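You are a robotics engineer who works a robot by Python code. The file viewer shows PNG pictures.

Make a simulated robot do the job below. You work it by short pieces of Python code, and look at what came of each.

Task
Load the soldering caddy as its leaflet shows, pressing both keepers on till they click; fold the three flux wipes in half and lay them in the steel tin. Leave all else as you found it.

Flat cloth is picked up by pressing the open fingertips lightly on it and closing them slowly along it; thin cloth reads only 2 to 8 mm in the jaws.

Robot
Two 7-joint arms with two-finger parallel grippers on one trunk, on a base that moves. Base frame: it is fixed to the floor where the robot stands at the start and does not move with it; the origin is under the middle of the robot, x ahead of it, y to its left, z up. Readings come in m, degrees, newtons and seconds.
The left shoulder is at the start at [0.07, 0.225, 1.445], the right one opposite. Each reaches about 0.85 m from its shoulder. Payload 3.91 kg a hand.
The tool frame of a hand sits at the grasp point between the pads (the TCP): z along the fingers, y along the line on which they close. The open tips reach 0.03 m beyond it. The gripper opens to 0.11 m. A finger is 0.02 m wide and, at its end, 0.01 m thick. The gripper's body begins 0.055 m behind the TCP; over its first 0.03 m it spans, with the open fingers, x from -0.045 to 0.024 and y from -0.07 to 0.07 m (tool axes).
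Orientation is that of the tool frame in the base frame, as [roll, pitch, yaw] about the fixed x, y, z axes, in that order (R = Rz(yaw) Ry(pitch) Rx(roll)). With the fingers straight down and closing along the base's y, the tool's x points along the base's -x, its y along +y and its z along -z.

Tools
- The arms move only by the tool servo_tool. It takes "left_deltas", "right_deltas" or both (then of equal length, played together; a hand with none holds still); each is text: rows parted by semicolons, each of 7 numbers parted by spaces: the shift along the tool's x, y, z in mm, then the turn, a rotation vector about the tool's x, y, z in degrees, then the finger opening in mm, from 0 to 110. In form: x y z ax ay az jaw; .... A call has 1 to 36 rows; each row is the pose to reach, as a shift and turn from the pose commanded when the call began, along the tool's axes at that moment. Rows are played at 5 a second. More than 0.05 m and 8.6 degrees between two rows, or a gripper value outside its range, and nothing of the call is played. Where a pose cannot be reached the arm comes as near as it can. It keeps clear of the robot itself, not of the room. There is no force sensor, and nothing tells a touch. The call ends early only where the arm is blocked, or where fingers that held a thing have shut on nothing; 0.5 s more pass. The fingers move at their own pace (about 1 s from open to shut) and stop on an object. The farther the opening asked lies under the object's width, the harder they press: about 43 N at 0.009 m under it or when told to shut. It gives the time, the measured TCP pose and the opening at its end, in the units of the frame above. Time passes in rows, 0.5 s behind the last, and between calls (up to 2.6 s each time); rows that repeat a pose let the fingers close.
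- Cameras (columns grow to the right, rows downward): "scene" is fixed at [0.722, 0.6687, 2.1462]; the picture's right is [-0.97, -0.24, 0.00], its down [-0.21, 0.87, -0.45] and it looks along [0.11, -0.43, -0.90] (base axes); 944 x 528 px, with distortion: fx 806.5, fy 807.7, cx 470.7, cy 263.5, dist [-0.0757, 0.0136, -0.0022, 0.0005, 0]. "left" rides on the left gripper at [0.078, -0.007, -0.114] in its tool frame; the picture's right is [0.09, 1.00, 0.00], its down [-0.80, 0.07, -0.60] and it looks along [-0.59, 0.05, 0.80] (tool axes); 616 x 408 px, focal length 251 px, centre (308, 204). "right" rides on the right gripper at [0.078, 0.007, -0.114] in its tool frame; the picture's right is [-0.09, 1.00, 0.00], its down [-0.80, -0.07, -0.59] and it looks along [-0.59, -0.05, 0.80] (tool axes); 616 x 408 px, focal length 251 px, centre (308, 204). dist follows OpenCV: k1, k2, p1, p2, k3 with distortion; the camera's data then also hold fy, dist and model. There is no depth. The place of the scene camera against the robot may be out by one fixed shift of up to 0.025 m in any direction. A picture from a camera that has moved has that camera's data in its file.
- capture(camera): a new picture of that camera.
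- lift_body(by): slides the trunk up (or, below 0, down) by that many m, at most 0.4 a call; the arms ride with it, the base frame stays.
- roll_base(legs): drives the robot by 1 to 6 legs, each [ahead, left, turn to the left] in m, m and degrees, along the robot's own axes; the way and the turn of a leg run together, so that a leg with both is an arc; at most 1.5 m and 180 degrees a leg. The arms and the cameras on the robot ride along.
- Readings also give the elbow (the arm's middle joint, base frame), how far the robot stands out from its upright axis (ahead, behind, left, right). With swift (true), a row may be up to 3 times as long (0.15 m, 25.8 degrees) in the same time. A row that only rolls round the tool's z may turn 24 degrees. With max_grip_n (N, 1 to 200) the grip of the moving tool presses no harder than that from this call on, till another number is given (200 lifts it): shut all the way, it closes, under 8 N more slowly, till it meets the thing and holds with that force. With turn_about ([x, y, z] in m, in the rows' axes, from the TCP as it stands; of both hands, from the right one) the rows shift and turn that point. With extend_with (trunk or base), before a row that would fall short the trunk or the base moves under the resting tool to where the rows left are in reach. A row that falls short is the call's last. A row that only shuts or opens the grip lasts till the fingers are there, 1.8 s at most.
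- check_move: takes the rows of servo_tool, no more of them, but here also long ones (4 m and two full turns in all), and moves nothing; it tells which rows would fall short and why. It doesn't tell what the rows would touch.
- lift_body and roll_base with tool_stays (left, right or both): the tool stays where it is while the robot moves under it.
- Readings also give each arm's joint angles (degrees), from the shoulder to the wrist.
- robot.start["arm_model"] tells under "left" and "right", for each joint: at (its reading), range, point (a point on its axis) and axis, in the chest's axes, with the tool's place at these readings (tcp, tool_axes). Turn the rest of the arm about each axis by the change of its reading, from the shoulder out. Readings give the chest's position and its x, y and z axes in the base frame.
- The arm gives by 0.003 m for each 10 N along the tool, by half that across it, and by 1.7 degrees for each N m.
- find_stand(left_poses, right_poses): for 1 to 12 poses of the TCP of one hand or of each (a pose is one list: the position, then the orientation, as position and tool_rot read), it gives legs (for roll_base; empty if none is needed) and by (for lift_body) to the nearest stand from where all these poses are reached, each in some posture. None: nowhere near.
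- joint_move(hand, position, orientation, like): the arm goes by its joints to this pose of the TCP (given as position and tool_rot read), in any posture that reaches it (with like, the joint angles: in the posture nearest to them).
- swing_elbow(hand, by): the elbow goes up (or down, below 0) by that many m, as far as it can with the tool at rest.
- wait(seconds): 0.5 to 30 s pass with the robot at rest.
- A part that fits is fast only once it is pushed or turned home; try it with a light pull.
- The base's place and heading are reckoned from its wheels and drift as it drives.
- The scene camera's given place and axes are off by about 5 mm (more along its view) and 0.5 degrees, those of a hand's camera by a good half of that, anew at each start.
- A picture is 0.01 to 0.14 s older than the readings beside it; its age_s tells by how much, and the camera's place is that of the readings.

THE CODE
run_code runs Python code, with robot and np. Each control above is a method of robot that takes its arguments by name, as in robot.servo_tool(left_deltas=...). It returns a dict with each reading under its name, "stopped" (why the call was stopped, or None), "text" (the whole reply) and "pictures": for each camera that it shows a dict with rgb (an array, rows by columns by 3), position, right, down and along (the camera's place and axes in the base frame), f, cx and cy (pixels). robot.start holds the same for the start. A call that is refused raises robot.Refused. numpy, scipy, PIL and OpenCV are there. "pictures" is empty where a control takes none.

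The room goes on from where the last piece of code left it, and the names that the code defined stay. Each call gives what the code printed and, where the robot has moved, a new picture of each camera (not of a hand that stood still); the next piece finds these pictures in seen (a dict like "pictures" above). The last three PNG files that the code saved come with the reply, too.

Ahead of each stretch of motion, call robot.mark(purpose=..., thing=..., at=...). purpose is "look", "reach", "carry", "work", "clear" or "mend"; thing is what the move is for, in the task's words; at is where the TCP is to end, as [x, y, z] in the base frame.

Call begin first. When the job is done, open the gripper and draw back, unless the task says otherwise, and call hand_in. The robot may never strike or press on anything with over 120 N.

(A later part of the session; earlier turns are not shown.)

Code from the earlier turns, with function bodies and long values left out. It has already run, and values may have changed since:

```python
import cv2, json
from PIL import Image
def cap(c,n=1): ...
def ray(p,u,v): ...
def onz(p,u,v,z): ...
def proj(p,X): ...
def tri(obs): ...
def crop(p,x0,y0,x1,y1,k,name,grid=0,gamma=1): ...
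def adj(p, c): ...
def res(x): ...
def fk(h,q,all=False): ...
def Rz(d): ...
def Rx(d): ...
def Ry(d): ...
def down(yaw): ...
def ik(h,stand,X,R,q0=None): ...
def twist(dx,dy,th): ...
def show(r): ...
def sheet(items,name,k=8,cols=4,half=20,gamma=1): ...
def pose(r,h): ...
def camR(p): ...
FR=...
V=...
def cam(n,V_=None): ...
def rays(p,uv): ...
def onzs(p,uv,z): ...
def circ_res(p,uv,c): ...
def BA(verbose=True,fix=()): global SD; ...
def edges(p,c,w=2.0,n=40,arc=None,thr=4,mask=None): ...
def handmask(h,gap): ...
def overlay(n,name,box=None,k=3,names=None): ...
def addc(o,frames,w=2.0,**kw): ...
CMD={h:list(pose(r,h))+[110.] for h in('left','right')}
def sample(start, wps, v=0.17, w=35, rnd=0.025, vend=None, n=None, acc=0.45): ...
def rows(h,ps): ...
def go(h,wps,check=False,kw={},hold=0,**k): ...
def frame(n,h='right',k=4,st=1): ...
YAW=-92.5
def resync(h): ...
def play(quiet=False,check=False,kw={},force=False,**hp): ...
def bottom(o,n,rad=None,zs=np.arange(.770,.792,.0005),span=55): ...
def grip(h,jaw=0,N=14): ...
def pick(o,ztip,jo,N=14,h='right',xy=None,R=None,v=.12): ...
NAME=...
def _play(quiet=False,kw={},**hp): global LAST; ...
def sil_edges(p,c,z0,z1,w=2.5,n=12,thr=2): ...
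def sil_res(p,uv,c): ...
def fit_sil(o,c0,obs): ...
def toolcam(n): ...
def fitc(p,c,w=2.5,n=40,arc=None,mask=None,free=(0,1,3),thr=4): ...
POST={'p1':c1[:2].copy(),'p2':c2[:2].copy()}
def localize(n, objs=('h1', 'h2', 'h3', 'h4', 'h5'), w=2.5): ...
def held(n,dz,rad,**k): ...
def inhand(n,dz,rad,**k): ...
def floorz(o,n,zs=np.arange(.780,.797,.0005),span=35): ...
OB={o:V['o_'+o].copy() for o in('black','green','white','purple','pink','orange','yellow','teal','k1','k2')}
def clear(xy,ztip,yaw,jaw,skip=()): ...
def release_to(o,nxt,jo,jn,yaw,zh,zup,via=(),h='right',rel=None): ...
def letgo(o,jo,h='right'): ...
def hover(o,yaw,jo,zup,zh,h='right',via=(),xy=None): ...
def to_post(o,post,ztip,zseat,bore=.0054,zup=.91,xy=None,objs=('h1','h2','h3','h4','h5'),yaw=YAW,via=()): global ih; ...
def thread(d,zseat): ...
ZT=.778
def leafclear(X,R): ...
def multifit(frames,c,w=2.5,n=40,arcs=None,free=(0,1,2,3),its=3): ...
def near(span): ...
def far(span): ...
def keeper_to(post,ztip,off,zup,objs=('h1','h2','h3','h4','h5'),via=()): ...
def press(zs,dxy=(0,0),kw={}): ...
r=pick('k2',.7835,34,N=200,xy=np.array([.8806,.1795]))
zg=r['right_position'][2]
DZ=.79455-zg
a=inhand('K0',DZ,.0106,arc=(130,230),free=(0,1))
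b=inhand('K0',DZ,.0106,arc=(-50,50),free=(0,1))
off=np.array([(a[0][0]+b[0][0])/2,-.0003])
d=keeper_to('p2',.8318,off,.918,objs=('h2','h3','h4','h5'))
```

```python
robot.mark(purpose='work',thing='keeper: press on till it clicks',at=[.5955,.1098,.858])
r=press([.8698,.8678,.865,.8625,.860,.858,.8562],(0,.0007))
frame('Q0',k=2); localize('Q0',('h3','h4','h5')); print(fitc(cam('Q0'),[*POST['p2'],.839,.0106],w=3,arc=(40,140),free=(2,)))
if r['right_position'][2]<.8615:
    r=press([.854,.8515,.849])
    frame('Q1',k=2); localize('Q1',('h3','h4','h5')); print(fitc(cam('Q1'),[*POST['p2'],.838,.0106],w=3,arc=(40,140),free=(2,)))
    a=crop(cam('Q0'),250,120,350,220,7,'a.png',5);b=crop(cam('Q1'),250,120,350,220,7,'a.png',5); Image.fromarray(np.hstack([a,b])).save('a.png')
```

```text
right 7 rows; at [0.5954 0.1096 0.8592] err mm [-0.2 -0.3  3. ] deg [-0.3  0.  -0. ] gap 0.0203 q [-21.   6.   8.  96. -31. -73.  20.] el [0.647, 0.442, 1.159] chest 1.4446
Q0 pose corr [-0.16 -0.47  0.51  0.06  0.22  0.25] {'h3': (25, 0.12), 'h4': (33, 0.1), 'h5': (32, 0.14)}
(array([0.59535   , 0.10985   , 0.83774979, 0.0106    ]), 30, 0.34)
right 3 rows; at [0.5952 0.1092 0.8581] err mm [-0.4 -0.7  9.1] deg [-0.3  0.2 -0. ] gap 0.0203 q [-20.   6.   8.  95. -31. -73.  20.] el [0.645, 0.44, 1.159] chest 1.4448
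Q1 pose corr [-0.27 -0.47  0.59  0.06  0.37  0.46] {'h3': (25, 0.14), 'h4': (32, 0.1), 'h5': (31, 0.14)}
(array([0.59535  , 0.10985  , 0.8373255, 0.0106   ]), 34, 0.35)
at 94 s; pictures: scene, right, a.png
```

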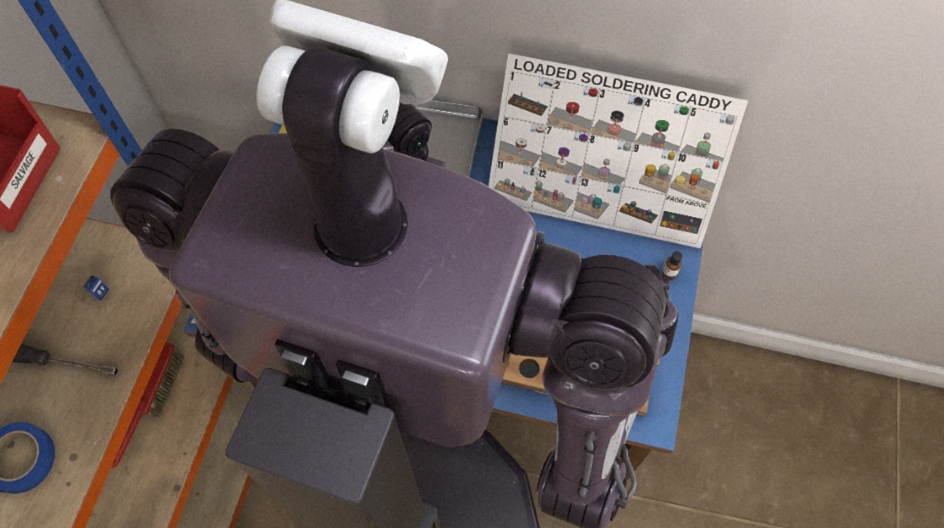

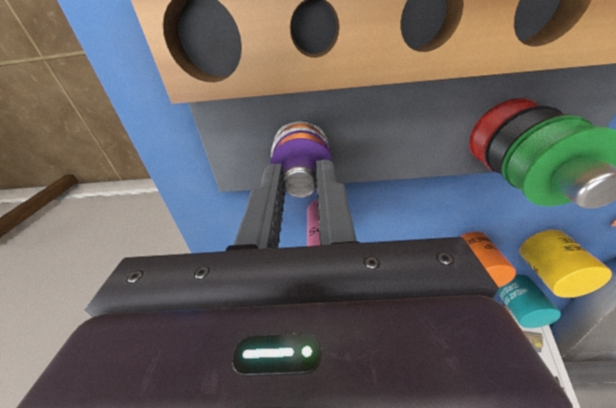

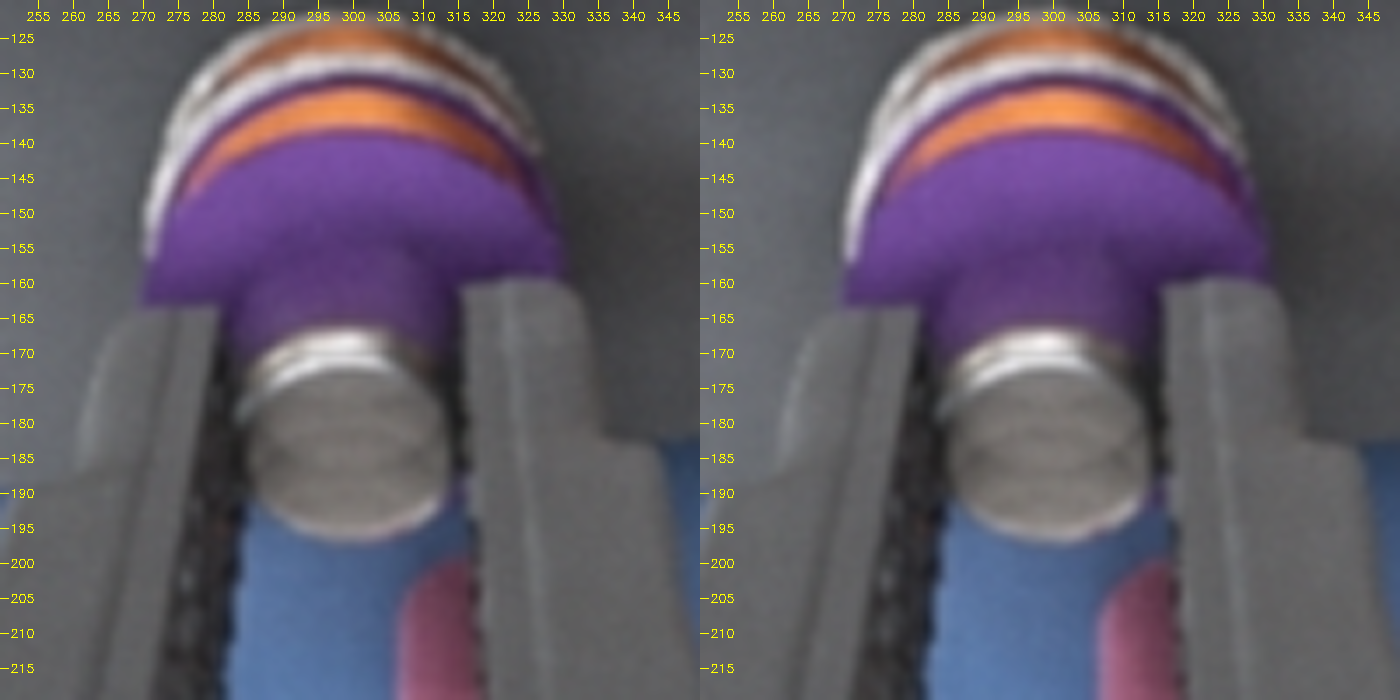

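```python
robot.mark(purpose='work',thing='keeper: light pull to try it',at=[.5955,.1098,.864])
r=press([.8535,.858])
frame('P0',k=2); localize('P0',('h3','h4','h5'))
r=press([.8585,.8595,.861,.8625,.8638],kw=dict(max_grip_n=4))
frame('P1',k=2); localize('P1',('h3','h4','h5'))
for n in('P0','P1'): print(fitc(cam(n),[*POST['p2'],.840,.0106],w=5,arc=(40,140),free=(2,)),fitc(cam(n),[*POST['p2'],.838,.0106],w=2,arc=(-140,-40),free=(2,)))
a=crop(cam('P0'),250,120,350,220,7,'a.png',5);b=crop(cam('P1'),250,120,350,220,7,'a.png',5); Image.fromarray(np.hstack([a,b])).save('a.png')
```

```text
right 2 rows; at [0.5951 0.1092 0.8581] err mm [-0.5 -0.7  0.1] deg [-0.2  0.1 -0. ] gap 0.0203 q [-21.   6.   8.  96. -31. -73.  20.] el [0.646, 0.443, 1.159] chest 1.4441
P0 pose corr [-0.23 -0.47  0.57  0.08  0.42  0.4 ] {'h3': (25, 0.12), 'h4': (32, 0.11), 'h5': (31, 0.14)}
right 5 rows; at [0.5951 0.1099 0.8629] err mm [-0.5 -0.  -0.9] deg [-0.  -0.1  0.2] gap 0.0215 q [-21.   6.   9.  97. -32. -74.  20.] el [0.65, 0.443, 1.159] chest 1.4444
P1 pose corr [-0.12 -0.44  0.67  0.07  0.36  0.29] {'h3': (26, 0.11), 'h4': (35, 0.1), 'h5': (32, 0.13)}
(array([0.59535   , 0.10985   , 0.84337084, 0.0106    ]), 38, 0.96) (array([0.59535   , 0.10985   , 0.83755951, 0.0106    ]), 40, 0.19)
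(array([0.59535   , 0.10985   , 0.83724741, 0.0106    ]), 35, 0.34) (array([0.59535   , 0.10985   , 0.83725683, 0.0106    ]), 40, 0.16)
at 96 s; pictures: scene, right, a.png
```

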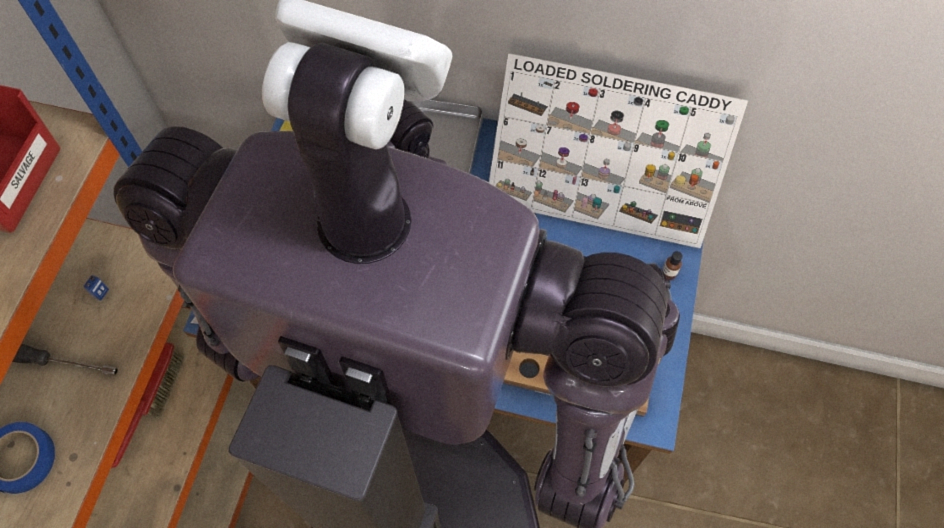

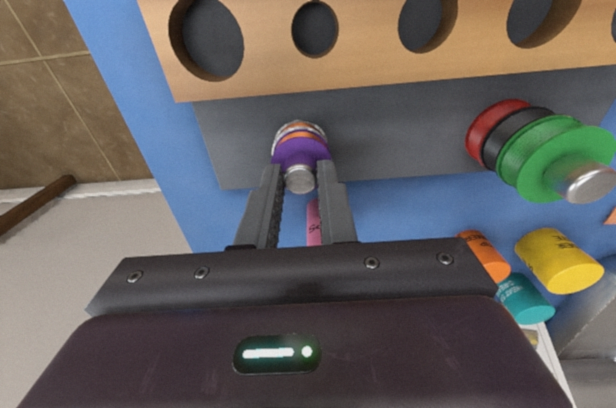

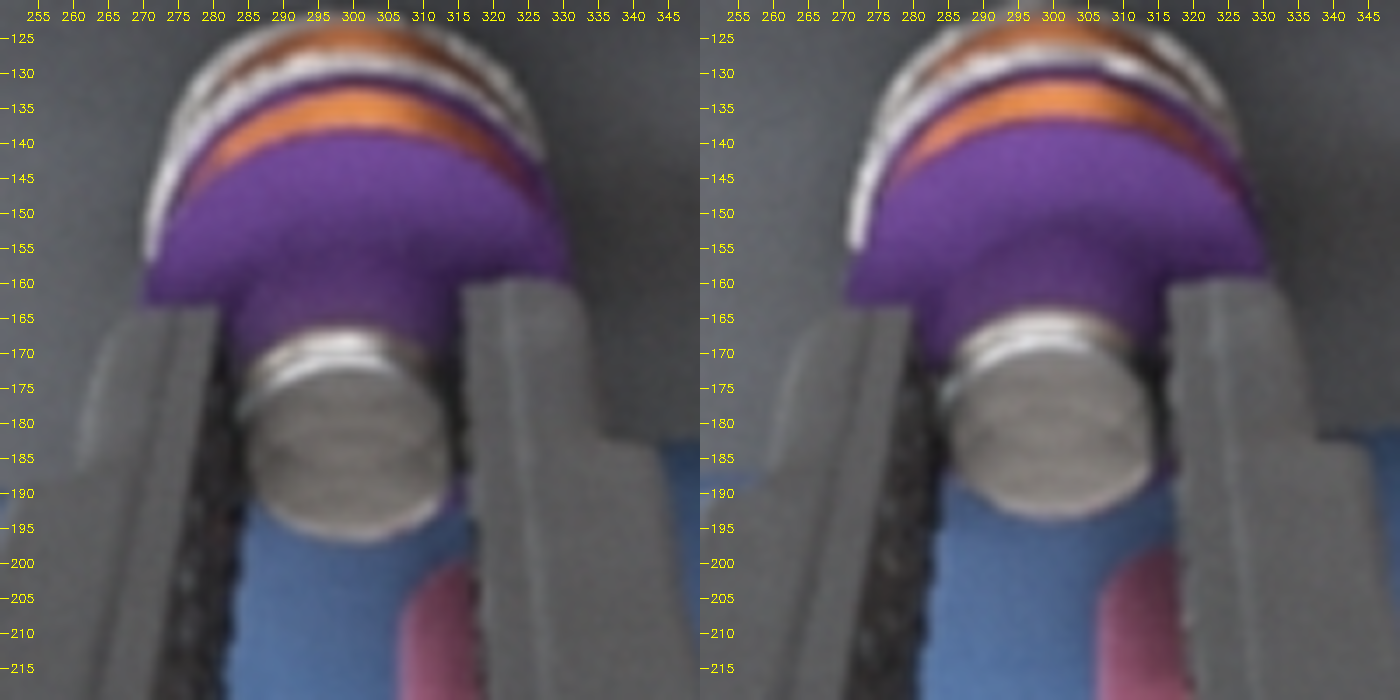

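```python
robot.mark(purpose='clear',thing='keeper',at=[.5955,.11,.915])
X=CMD['right'][0]; play(kw=dict(max_grip_n=11),right=[(X,CMD['right'][1],32)])
print(clear(OB['yellow'][:2],.802,YAW,58,['yellow']))
r=hover('yellow',YAW,58,.90,.885,via=[([.69,.02,.90],None,45)])
frame('R17'); localize('R17',('orange','teal','yellow'))
w_=fitc(cam('R17'),V['o_yellow'],mask=FR['R17']['mask']); print(w_,V['o_yellow'])
overlay('R17','a.png',(150,40,450,260),4,names=['yellow','teal','orange'])
```

```text
right 1 rows; at [0.5955 0.1089 0.8646] err mm [-0.1 -1.   0.8] deg [-0.  -0.1  0.3] gap 0.0325 q [-21.   5.   9.  97. -32. -75.  20.] el [0.651, 0.442, 1.158] chest 1.4445
[(np.float64(12.9), 'orange'), (np.float64(42.1), 'teal')]
right 12 rows; at [ 0.8343 -0.0344  0.8862] err mm [1.5 0.9 1.2] deg [-0.1  0.   0.2] gap 0.0563 q [  9.  -2. -30.  73. -13. -81.  38.] el [0.686, 0.287, 1.151] chest 1.4444
R17 pose corr [-0.49 -0.48 -0.9  -1.86 -0.09 -1.36] {'orange': (40, 0.35), 'teal': (40, 0.46), 'yellow': (38, 0.39)}
(array([ 0.83293631, -0.03539241,  0.82728929,  0.02256807]), 38, 0.38) [ 0.83280739 -0.03534295  0.82728929  0.02261452]
at 100 s; pictures: scene, right, a.png
```

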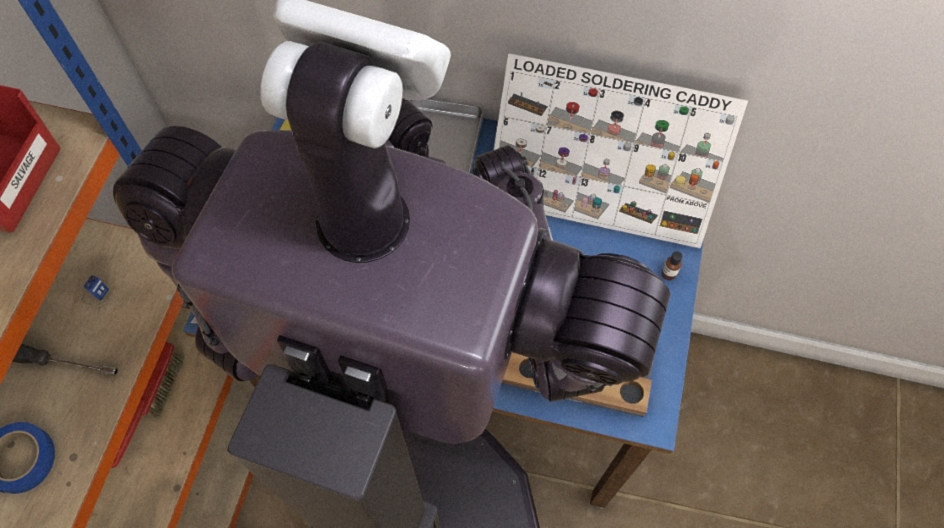

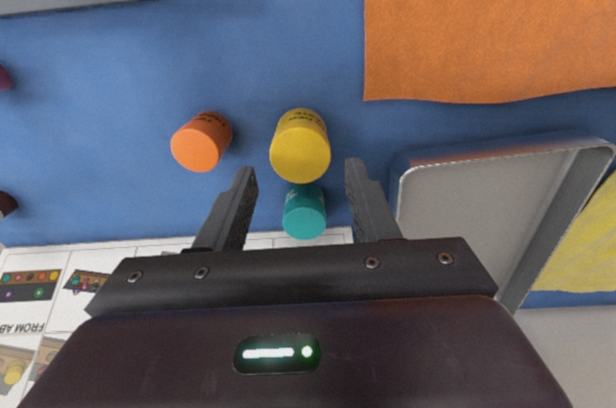

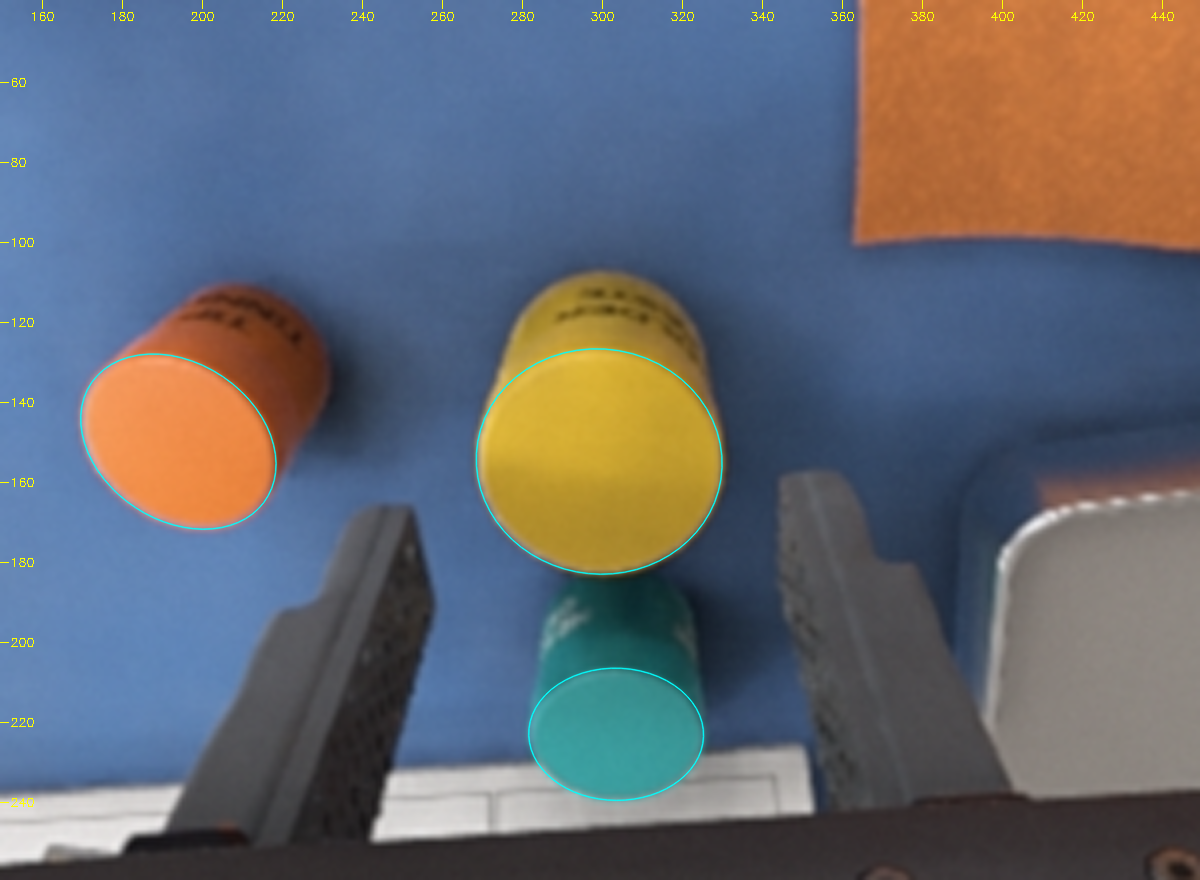

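```python
def potmask(n,dz_top,dz_bot,rad,off):
    q=toolcam(n); t=np.linspace(0,2*np.pi,30); pts=np.vstack([np.stack([off[0]+rad*np.cos(t),off[1]+rad*np.sin(t),0*t+z],1) for z in(dz_top,dz_bot)])
    m=np.zeros((408,616),np.uint8); cv2.fillConvexPoly(m,cv2.convexHull(proj(q,pts).astype(np.int32)),1)
    FR[n]['mask']=FR[n]['mask']|cv2.dilate(m,np.ones((9,9),np.uint8))
def measure_pot(o,n='G',**k):
    c=V['o_'+o]; a=inhand(n,c[2]-zg,c[3],**k); print('in hand',np.round(a[0]*1000,2),a[1:]); return a[0][:2]
def pot_to(o,hole,off,objs,zup,yaw=YAW,via=(),rad=None):
    H=V['o_'+hole]; t=H[:2]-(Rz(yaw)@np.r_[off,0])[:2]; X=CMD['right'][0]; zh=H[2]+(zg-ZT)+.004
    robot.mark(purpose='carry',thing=NAME[o],at=[float(t[0]),float(t[1]),float(zg+.01)])
    go('right',[([X[0],X[1],zup],None,None)]+list(via)+[([t[0],t[1],zup],down(yaw),None),([t[0],t[1],zh],None,None)],rnd=.015,acc=.35)
    frame('H'); potmask('H',V['o_'+o][2]-zg,ZT-zg,rad or V['o_'+o][3],off); localize('H',objs)
    p=cam('H'); q=toolcam('H'); Xk=p['position']+camR(p)@camR(q).T@(np.r_[off,ZT-zg]-q['position'])
    d=H[:2]-Xk[:2]; print('foot at',Xk,'off mm',d*1000); overlay('H','a.png',(100,60,500,260),3,names=['h1','h2','h3','h4','h5']); return d
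r=pick('yellow',.802,56,N=11,xy=np.array([.8319,-.0358])); zg=r['right_position'][2]; OB.pop('yellow')
assert .040<r['right_finger_gap']<.047
frame('G'); off=measure_pot('yellow'); crop(cam('G'),240,120,360,250,7,'b.png',10)
d=pot_to('yellow','h1',off,('h1','h2','h3','h4','h5'),.895,via=[([.825,.10,.895],None,None)])
measure_pot('yellow','H')
```

```text
right 6 rows; at [ 0.833  -0.0352  0.8327] err mm [1.1 0.6 0.7] deg [0.1 0.1 0.3] gap 0.0438 q [ 12.  -3. -32.  59. -11. -71.  38.] el [0.689, 0.268, 1.156] chest 1.4444
in hand [ 0.52 -0.22 -5.41 22.7 ] (38, 0.67)
right 12 rows; at [0.7931 0.1765 0.8658] err mm [-0.4  0.   0.2] deg [0.1 0.1 0.3] gap 0.0438 q [-20.  21. -39. 103. -10. -74.  49.] el [0.584, 0.446, 1.173] chest 1.4446
H pose corr [-0.09 -0.24 -0.15 -0.79  0.67 -1.  ] {'h2': (29, 0.11), 'h3': (40, 0.15), 'h4': (40, 0.33), 'h5': (16, 0.18)}
foot at [0.7932352  0.17558625 0.81023332] off mm [0.07090511 0.35091975]
in hand [ 0.49 -0.52 -5.41 22.68] (38, 0.61)
at 106 s; pictures: scene, right, b.png, a.png
```

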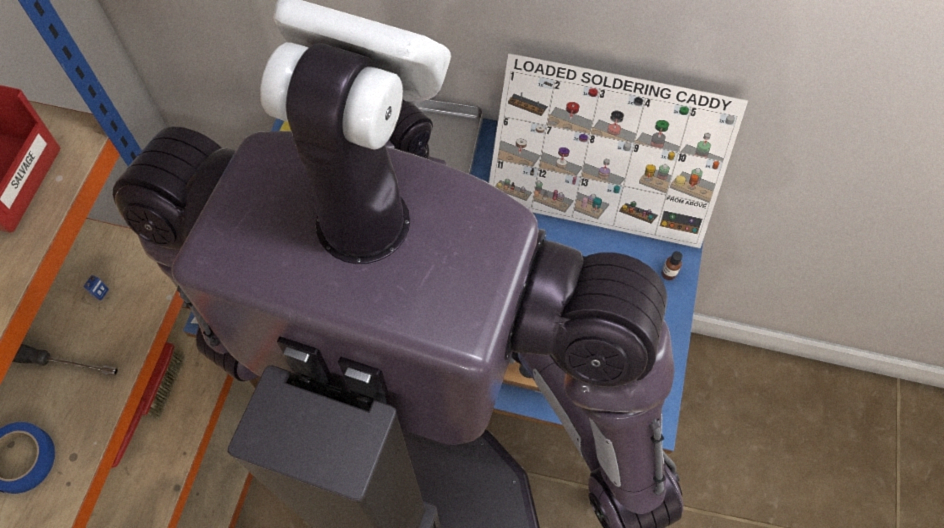

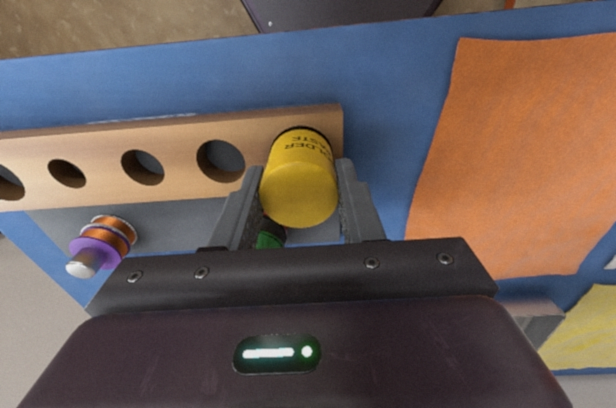

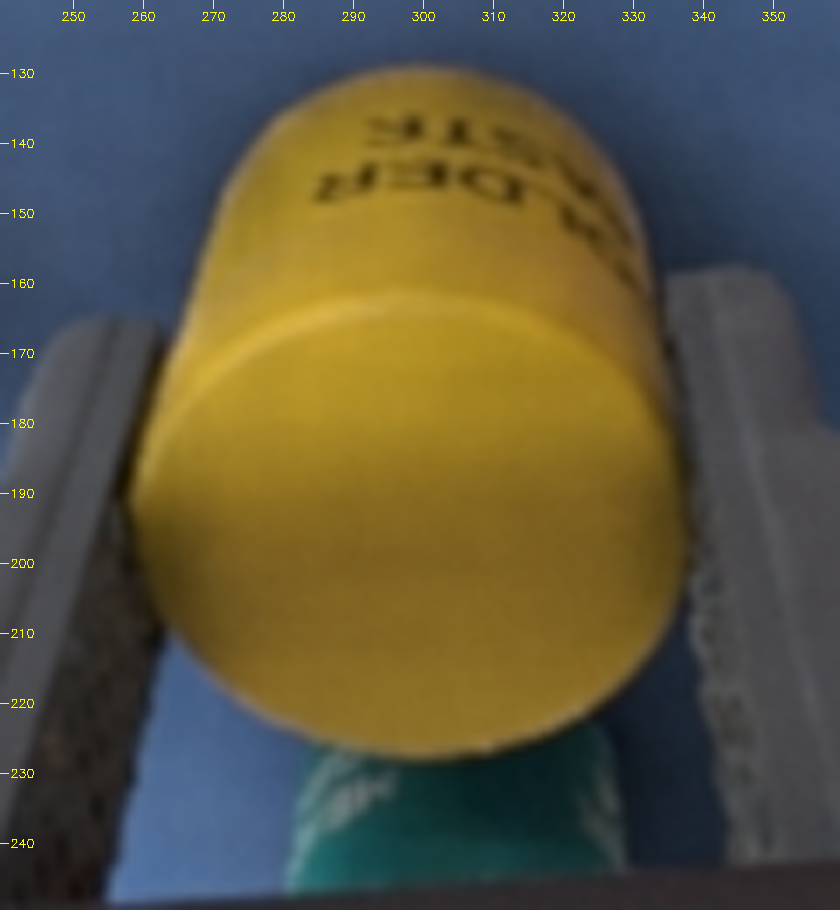

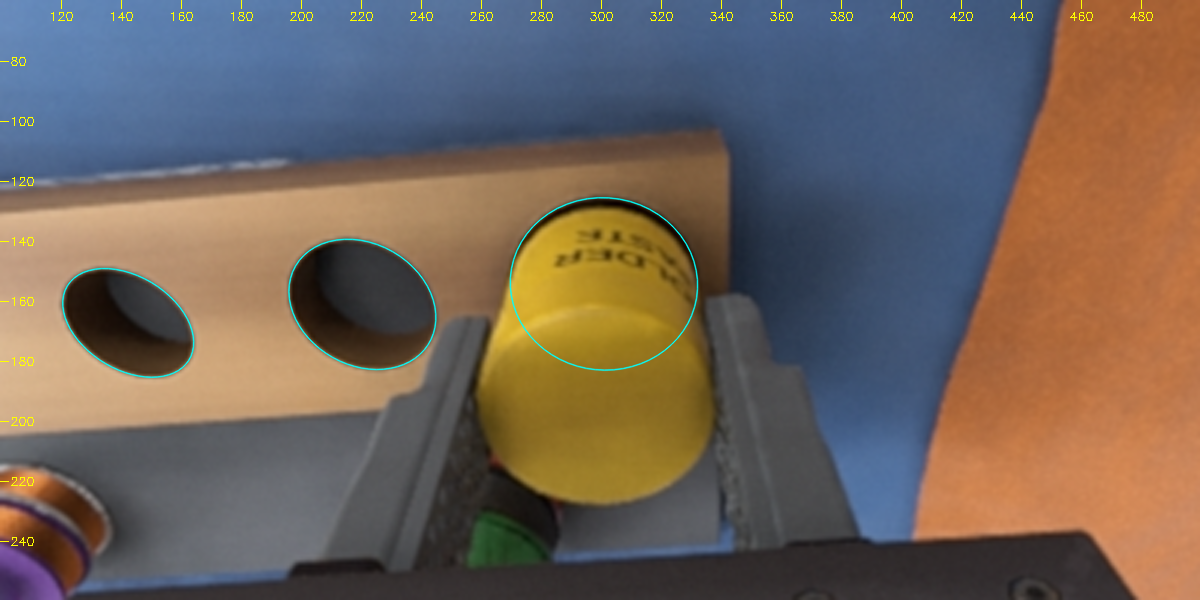

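```python
def insert(o,d):
    r=thread(d*.8,zg+.0092); e=r['right_position'][2]-(zg+.0098)
    frame('I',k=2); c=V['o_'+o]; a=inhand('I',c[2]-zg,c[3]); print('seat err mm',round(e*1000,1),'in hand',np.round(a[0]*1000,2),a[1:])
    crop(cam('I'),220,100,380,260,6,'b.png',10)
    return abs(e)<.0015 and np.linalg.norm(a[0][:2]-off)<.0013
ok=insert('yellow',d)
if ok:
    letgo('yellow',54)
    r=hover('orange',YAW,48,.915,.88,xy=V['o_orange'][:2]-[.0006,.0003])
    frame('R18'); localize('R18',('orange','teal','pink'))
```

```text
right 6 rows; at [0.7936 0.1765 0.8428] err mm [0.1 0.  0.9] deg [ 0.1 -0.   0.3] gap 0.0438 q [-18.  21. -41.  98.  -9. -71.  49.] el [0.586, 0.438, 1.169] chest 1.4446
seat err mm 0.3 in hand [ 0.48 -0.49 -5.41 22.67] (37, 0.55)
right 1 rows; at [0.7929 0.1769 0.8423] err mm [-0.6  0.4  0.4] deg [ 0.2 -0.   0.3] gap 0.0539 q [-18.  21. -41.  98.  -9. -71.  48.] el [0.586, 0.438, 1.17] chest 1.4446
right 12 rows; at [ 0.756  -0.0225  0.8809] err mm [0.9 0.7 0.9] deg [-0.  -0.3  0.4] gap 0.0478 q [  3.   2. -19.  79. -17. -81.  31.] el [0.664, 0.318, 1.146] chest 1.4447
R18 pose corr [-0.93 -0.31  0.02 -0.33  1.67 -0.74] {'orange': (39, 0.4), 'teal': (12, 0.62), 'pink': (19, 0.34)}
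at 111 s; pictures: scene, right, b.png
```

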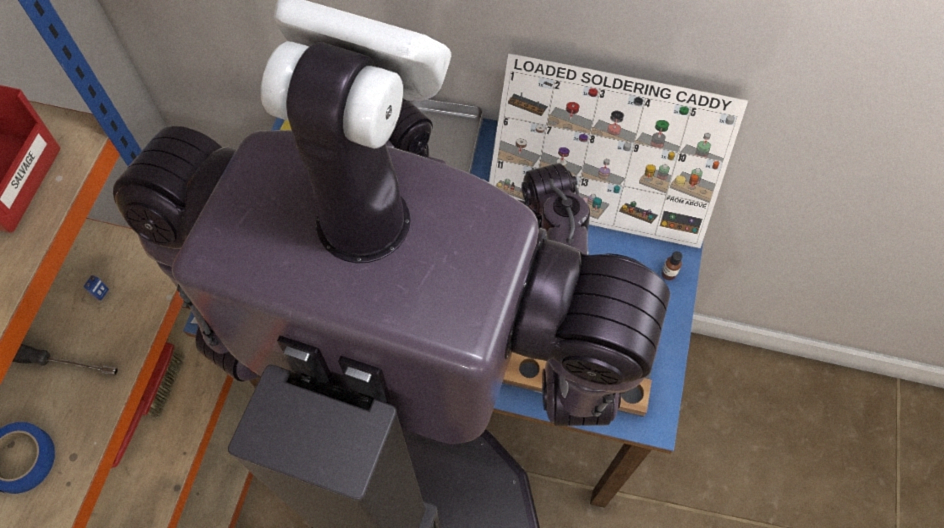

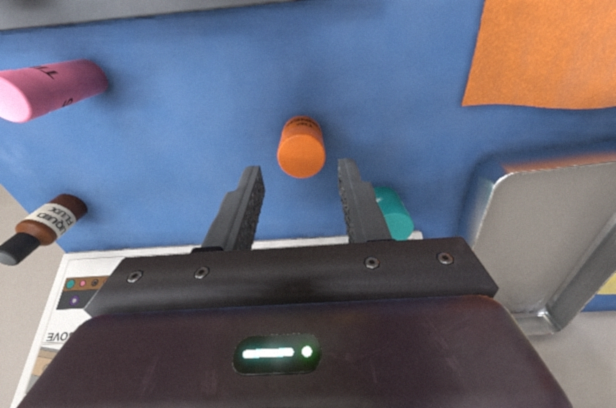

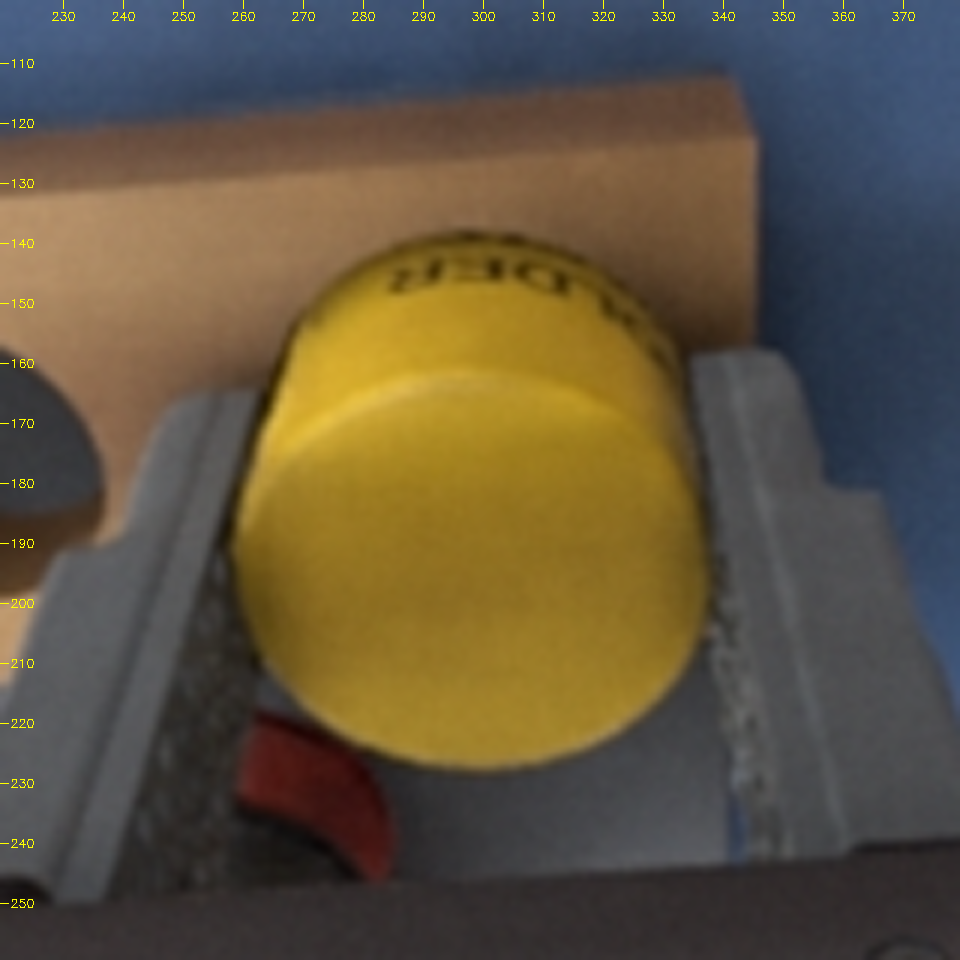

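```python
OB['yellow']=np.r_[V['o_h1'][:2],.8373,.0226]; OB['s1']=np.r_[POST['p1'],.868,.024]; OB['s2']=np.r_[POST['p2'],.84,.0215]
for y in(-92.5,-75,-65): print(y,clear(V['o_h2'][:2],.812,y,43))
r=pick('orange',.802,46,N=11,xy=V['o_orange'][:2]-[.0004,.0006]); zg=r['right_position'][2]; OB.pop('orange')
assert .031<r['right_finger_gap']<.037
frame('G'); off=measure_pot('orange')
d=pot_to('orange','h2',off,('h2','h3','h4','h5'),.937,yaw=-65)
measure_pot('orange','H')
```

```text
-92.5 [(np.float64(-2.0), 'yellow'), (np.float64(38.1), 's1')]
-75 [(np.float64(-4.1), 'yellow'), (np.float64(40.1), 's1')]
-65 [(np.float64(-2.4), 'yellow'), (np.float64(36.2), 's1')]
right 6 rows; at [ 0.7561 -0.0235  0.833 ] err mm [0.8 0.  1. ] deg [0.  0.3 0.4] gap 0.0339 q [  6.   2. -23.  68. -14. -73.  31.] el [0.66, 0.301, 1.149] chest 1.4447
in hand [-0.25 -0.13 -9.73 17.41] (34, 0.73)
right 14 rows; at [0.7332 0.1783 0.866 ] err mm [-0.3 -0.   0. ] deg [-0.2  0.   0.1] gap 0.0339 q [-25.  24. -27. 106. -25. -70.  27.] el [0.567, 0.466, 1.186] chest 1.4443
H pose corr [-0.46 -0.38 -0.07  0.65 -0.05 -0.88] {'h3': (40, 0.08), 'h4': (40, 0.12), 'h5': (21, 0.16)}
foot at [0.73273074 0.17787404 0.80970023] off mm [0.50965292 0.63562381]
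in hand [-0.17 -0.41 -9.73 17.72] (36, 0.63)
at 116 s; pictures: scene, right, a.png
```

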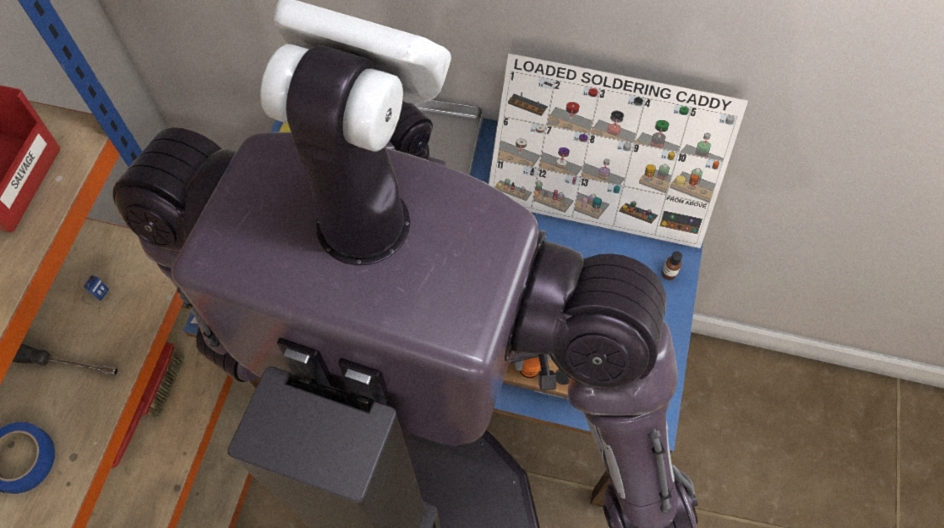

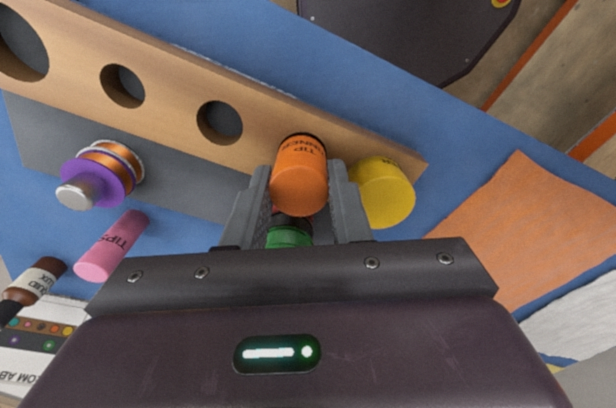

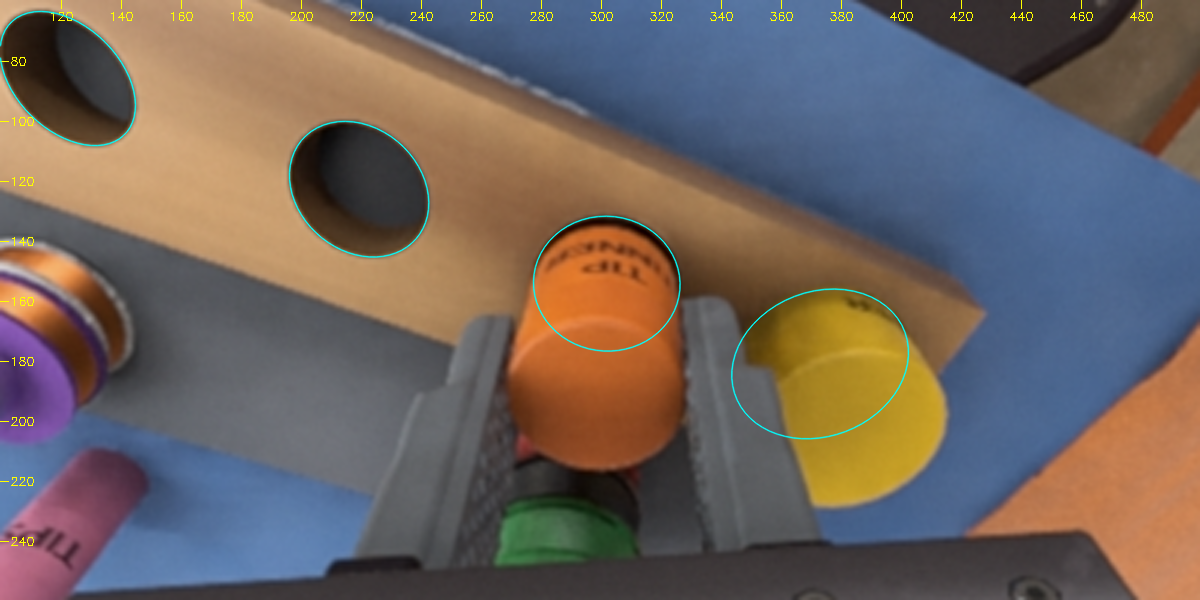

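```python
off=np.array([-.0002,-.0003])
ok=insert('orange',d)
if ok:
    letgo('orange',39)
    r=hover('bot',YAW,46,.905,.90,xy=V['o_bot'][:2],via=[([.675,.15,.912],None,None),([.64,.06,.912],None,None)])
    frame('R19'); localize('R19',('pink','bot'))
    overlay('R19','a.png',(220,60,400,260),5,names=['bot'])
```

```text
right 6 rows; at [0.7337 0.1792 0.843 ] err mm [-0.2  0.4  0.8] deg [-0.1  0.   0.1] gap 0.0339 q [-22.  25. -30. 101. -22. -67.  26.] el [0.563, 0.455, 1.183] chest 1.4443
seat err mm 0.2 in hand [-0.19 -0.33 -9.73 17.68] (39, 0.76)
right 1 rows; at [0.7335 0.1792 0.8424] err mm [-0.4  0.4  0.2] deg [-0.1 -0.   0.1] gap 0.0389 q [-22.  25. -30. 101. -22. -67.  26.] el [0.563, 0.455, 1.183] chest 1.4442
right 15 rows; at [ 0.5081 -0.0689  0.9005] err mm [-0.3 -0.9  0.5] deg [-0.  -0.1  0.5] gap 0.0449 q [ 15.   9.  13.  65. -32. -80.  11.] el [0.608, 0.263, 1.164] chest 1.4442
R19 pose corr [-0.16  0.34 -4.4  -0.29 -0.1  -0.03] {'bot': (40, 0.58)}
at 122 s; pictures: scene, right, b.png, a.png
```

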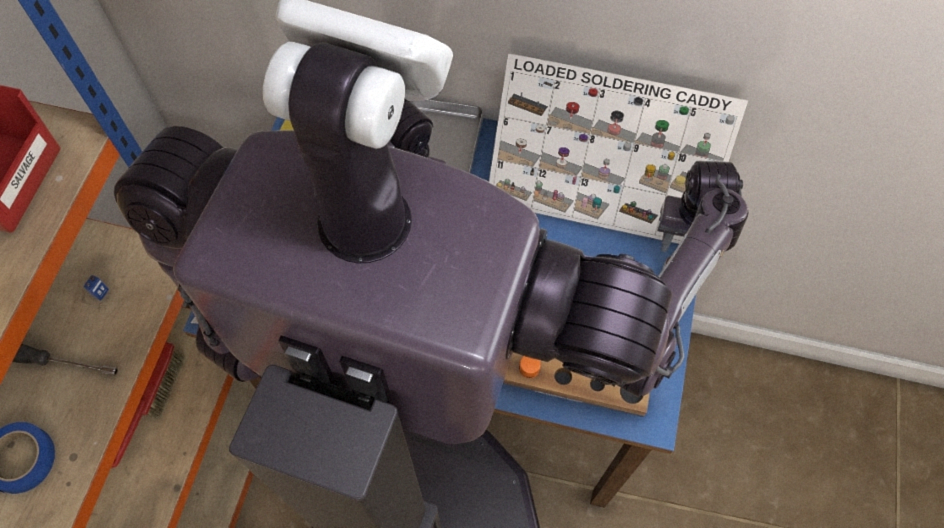

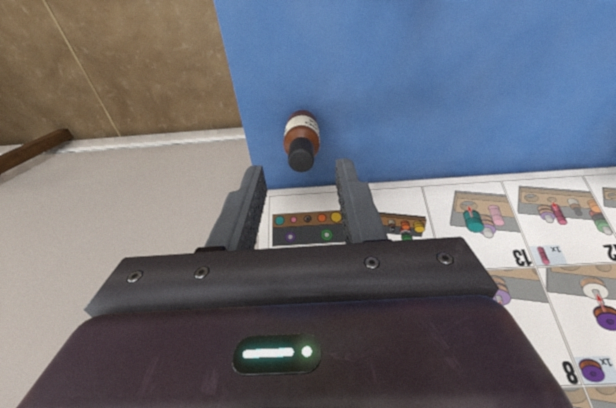

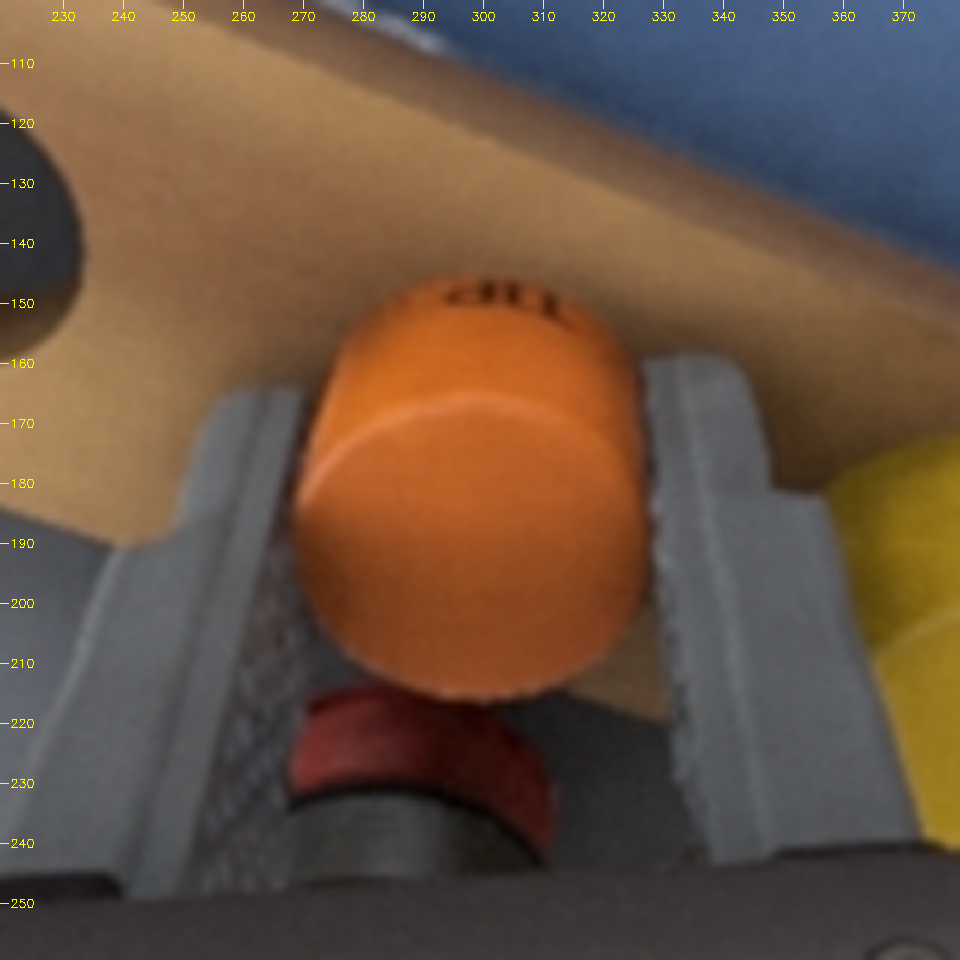

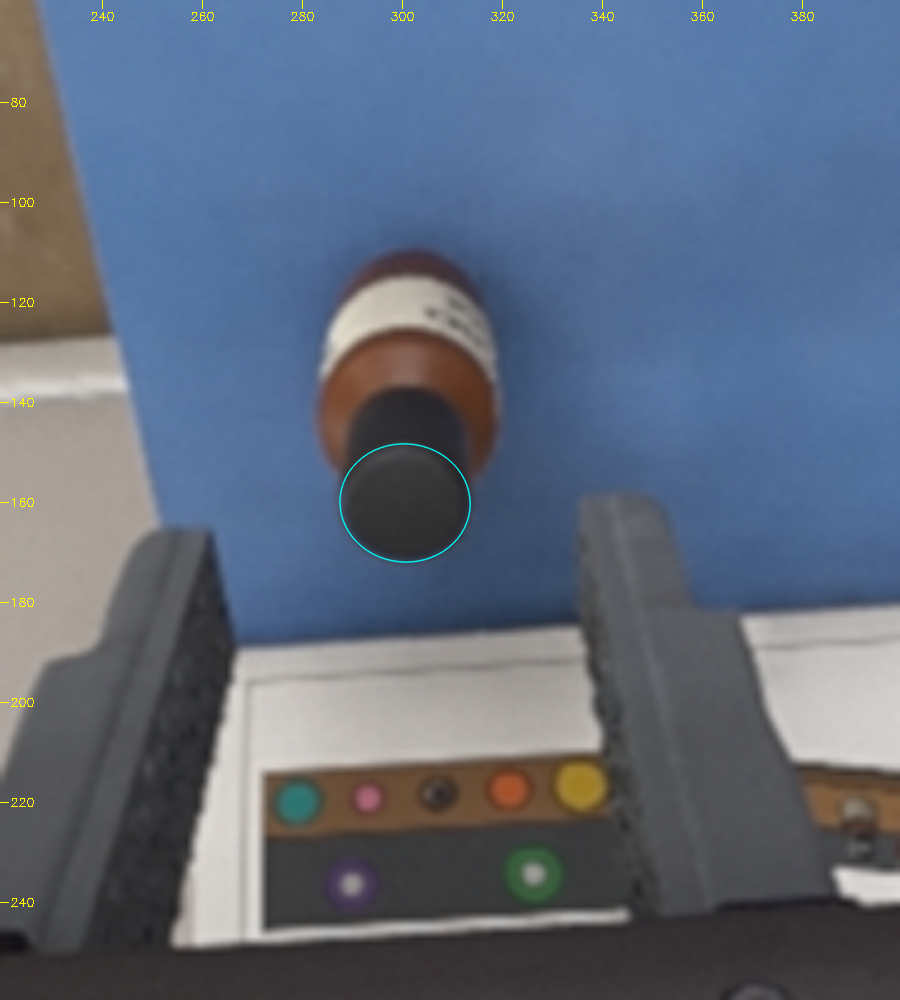

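```python
V['n_R19']=np.zeros(6)
cb=np.array([.5084,-.068,.0148])
for it in range(2):
    ob={n:sil_edges(cam(n),cb,.786,.812,w=2.5) for n in('R19','R12','R7','R2','R14','R18')}
    cb=fit_sil('bottle',cb,ob)
print(multifit(['R19','R12','R18','R9'],[cb[0],cb[1],.851,.009],arcs=far(100),free=(2,3)))
p=cam('R12'); a=crop(p,100,140,210,245,8,'a.png',10)
for z in(.778,.80,.815,.825):
    t=np.linspace(0,6.3,40); uv=(proj(p,np.stack([cb[0]+cb[2]*np.cos(t),cb[1]+cb[2]*np.sin(t),0*t+z],1))-[100,140]+.5)*8
    cv2.polylines(a,[uv.astype(np.int32)],True,(0,255,0),1)
Image.fromarray(a).save('a.png')
```

```text
bottle [508.44 -67.43  14.33] {'R19': (23, 0.92), 'R12': (19, 0.66), 'R7': (23, 0.48), 'R2': (22, 0.86), 'R14': (23, 0.7), 'R18': (23, 0.64)}
bottle [508.48 -67.36  14.28] {'R19': (23, 0.91), 'R12': (23, 0.91), 'R7': (22, 0.54), 'R2': (24, 1.12), 'R14': (20, 0.8), 'R18': (22, 0.68)}
[508.48 -67.36 851.51   9.46] {'R19': (40, 0.46), 'R12': (40, 0.78), 'R18': (15, 0.5), 'R9': (37, 0.79)}
[ 0.50848368 -0.06735647  0.8515051   0.00946109]
at 122 s; pictures: a.png
```

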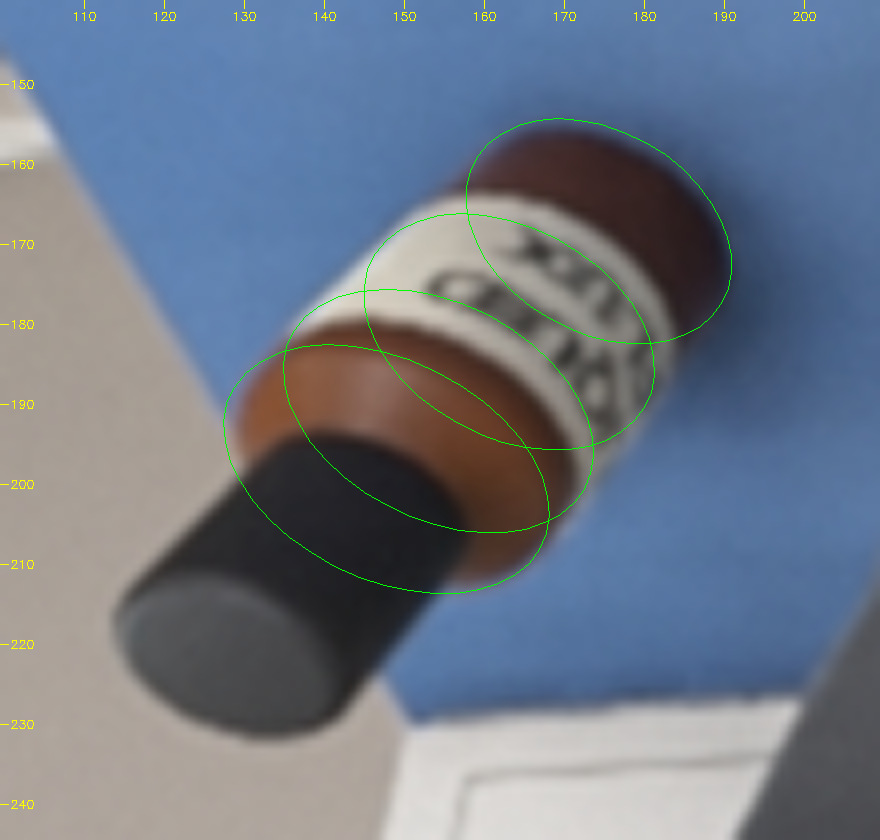

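```python
lab=multifit(['R19','R12','R18','R7'],[cb[0],cb[1],.8205,.0147],arcs=near(70),free=(0,1,2,3))
OB['orange']=np.r_[V['o_h2'][:2],.8333,.0176]
r=pick('bot',.802,42,N=11,xy=lab[:2]+[.0002,.0005]); zg=r['right_position'][2]; OB.pop('bot')
assert .026<r['right_finger_gap']<.032
frame('G'); a=inhand('G',lab[2]-zg,lab[3],arc=(115,245),free=(0,1)); print(a); off=np.array([a[0][0],-.0003])
crop(cam('G'),240,120,360,250,7,'b.png',10)
V['o_bot'][2:]=[.8515,.0147]
print(clear(V['o_h3'][:2],.812,YAW,37))
d=pot_to('bot','h3',off,('h4','h5'),.915,via=[([.655,.03,.915],None,None)])
print(inhand('H',lab[2]-zg,lab[3],arc=(115,245),free=(0,1)))
print(fitc(cam('H'),V['o_h3'],arc=(30,150),free=(0,1),w=1.5),V['o_h3'])
```

```text
[508.55 -68.13 819.56  14.15] {'R19': (40, 0.14), 'R12': (40, 0.43), 'R18': (40, 0.15), 'R7': (40, 0.37)}
right 6 rows; at [ 0.5099 -0.0682  0.8324] err mm [ 1.1 -0.6  0.4] deg [-0.  -0.1 -0. ] gap 0.0278 q [ 19.  12.   6.  48. -25. -67.   9.] el [0.594, 0.246, 1.174] chest 1.4442
(array([ 0.00046318, -0.00030141, -0.01283512,  0.01415015]), 37, 0.13)
[(np.float64(5.9), 'orange'), (np.float64(48.7), 's1')]
right 16 rows; at [0.674  0.1816 0.8658] err mm [0.4 0.1 0.3] deg [-0.  -0.1 -0. ] gap 0.0278 q [-34.  16.  -9. 107. -24. -69.  35.] el [0.607, 0.504, 1.194] chest 1.4449
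H pose corr [-0.08 -0.18  0.09 -0.16  0.48 -1.7 ] {'h4': (40, 0.14), 'h5': (40, 0.11)}
foot at [0.67411402 0.18054526 0.8102175 ] off mm [-0.8562848   0.54146009]
(array([ 0.00046352, -0.00031549, -0.01283512,  0.01415015]), 38, 0.33)
(array([0.67336966, 0.18091756, 0.80708964, 0.01534831]), 40, 0.09) [0.67325774 0.18108672 0.80708964 0.01534831]
at 130 s; pictures: scene, right, b.png, a.png
```

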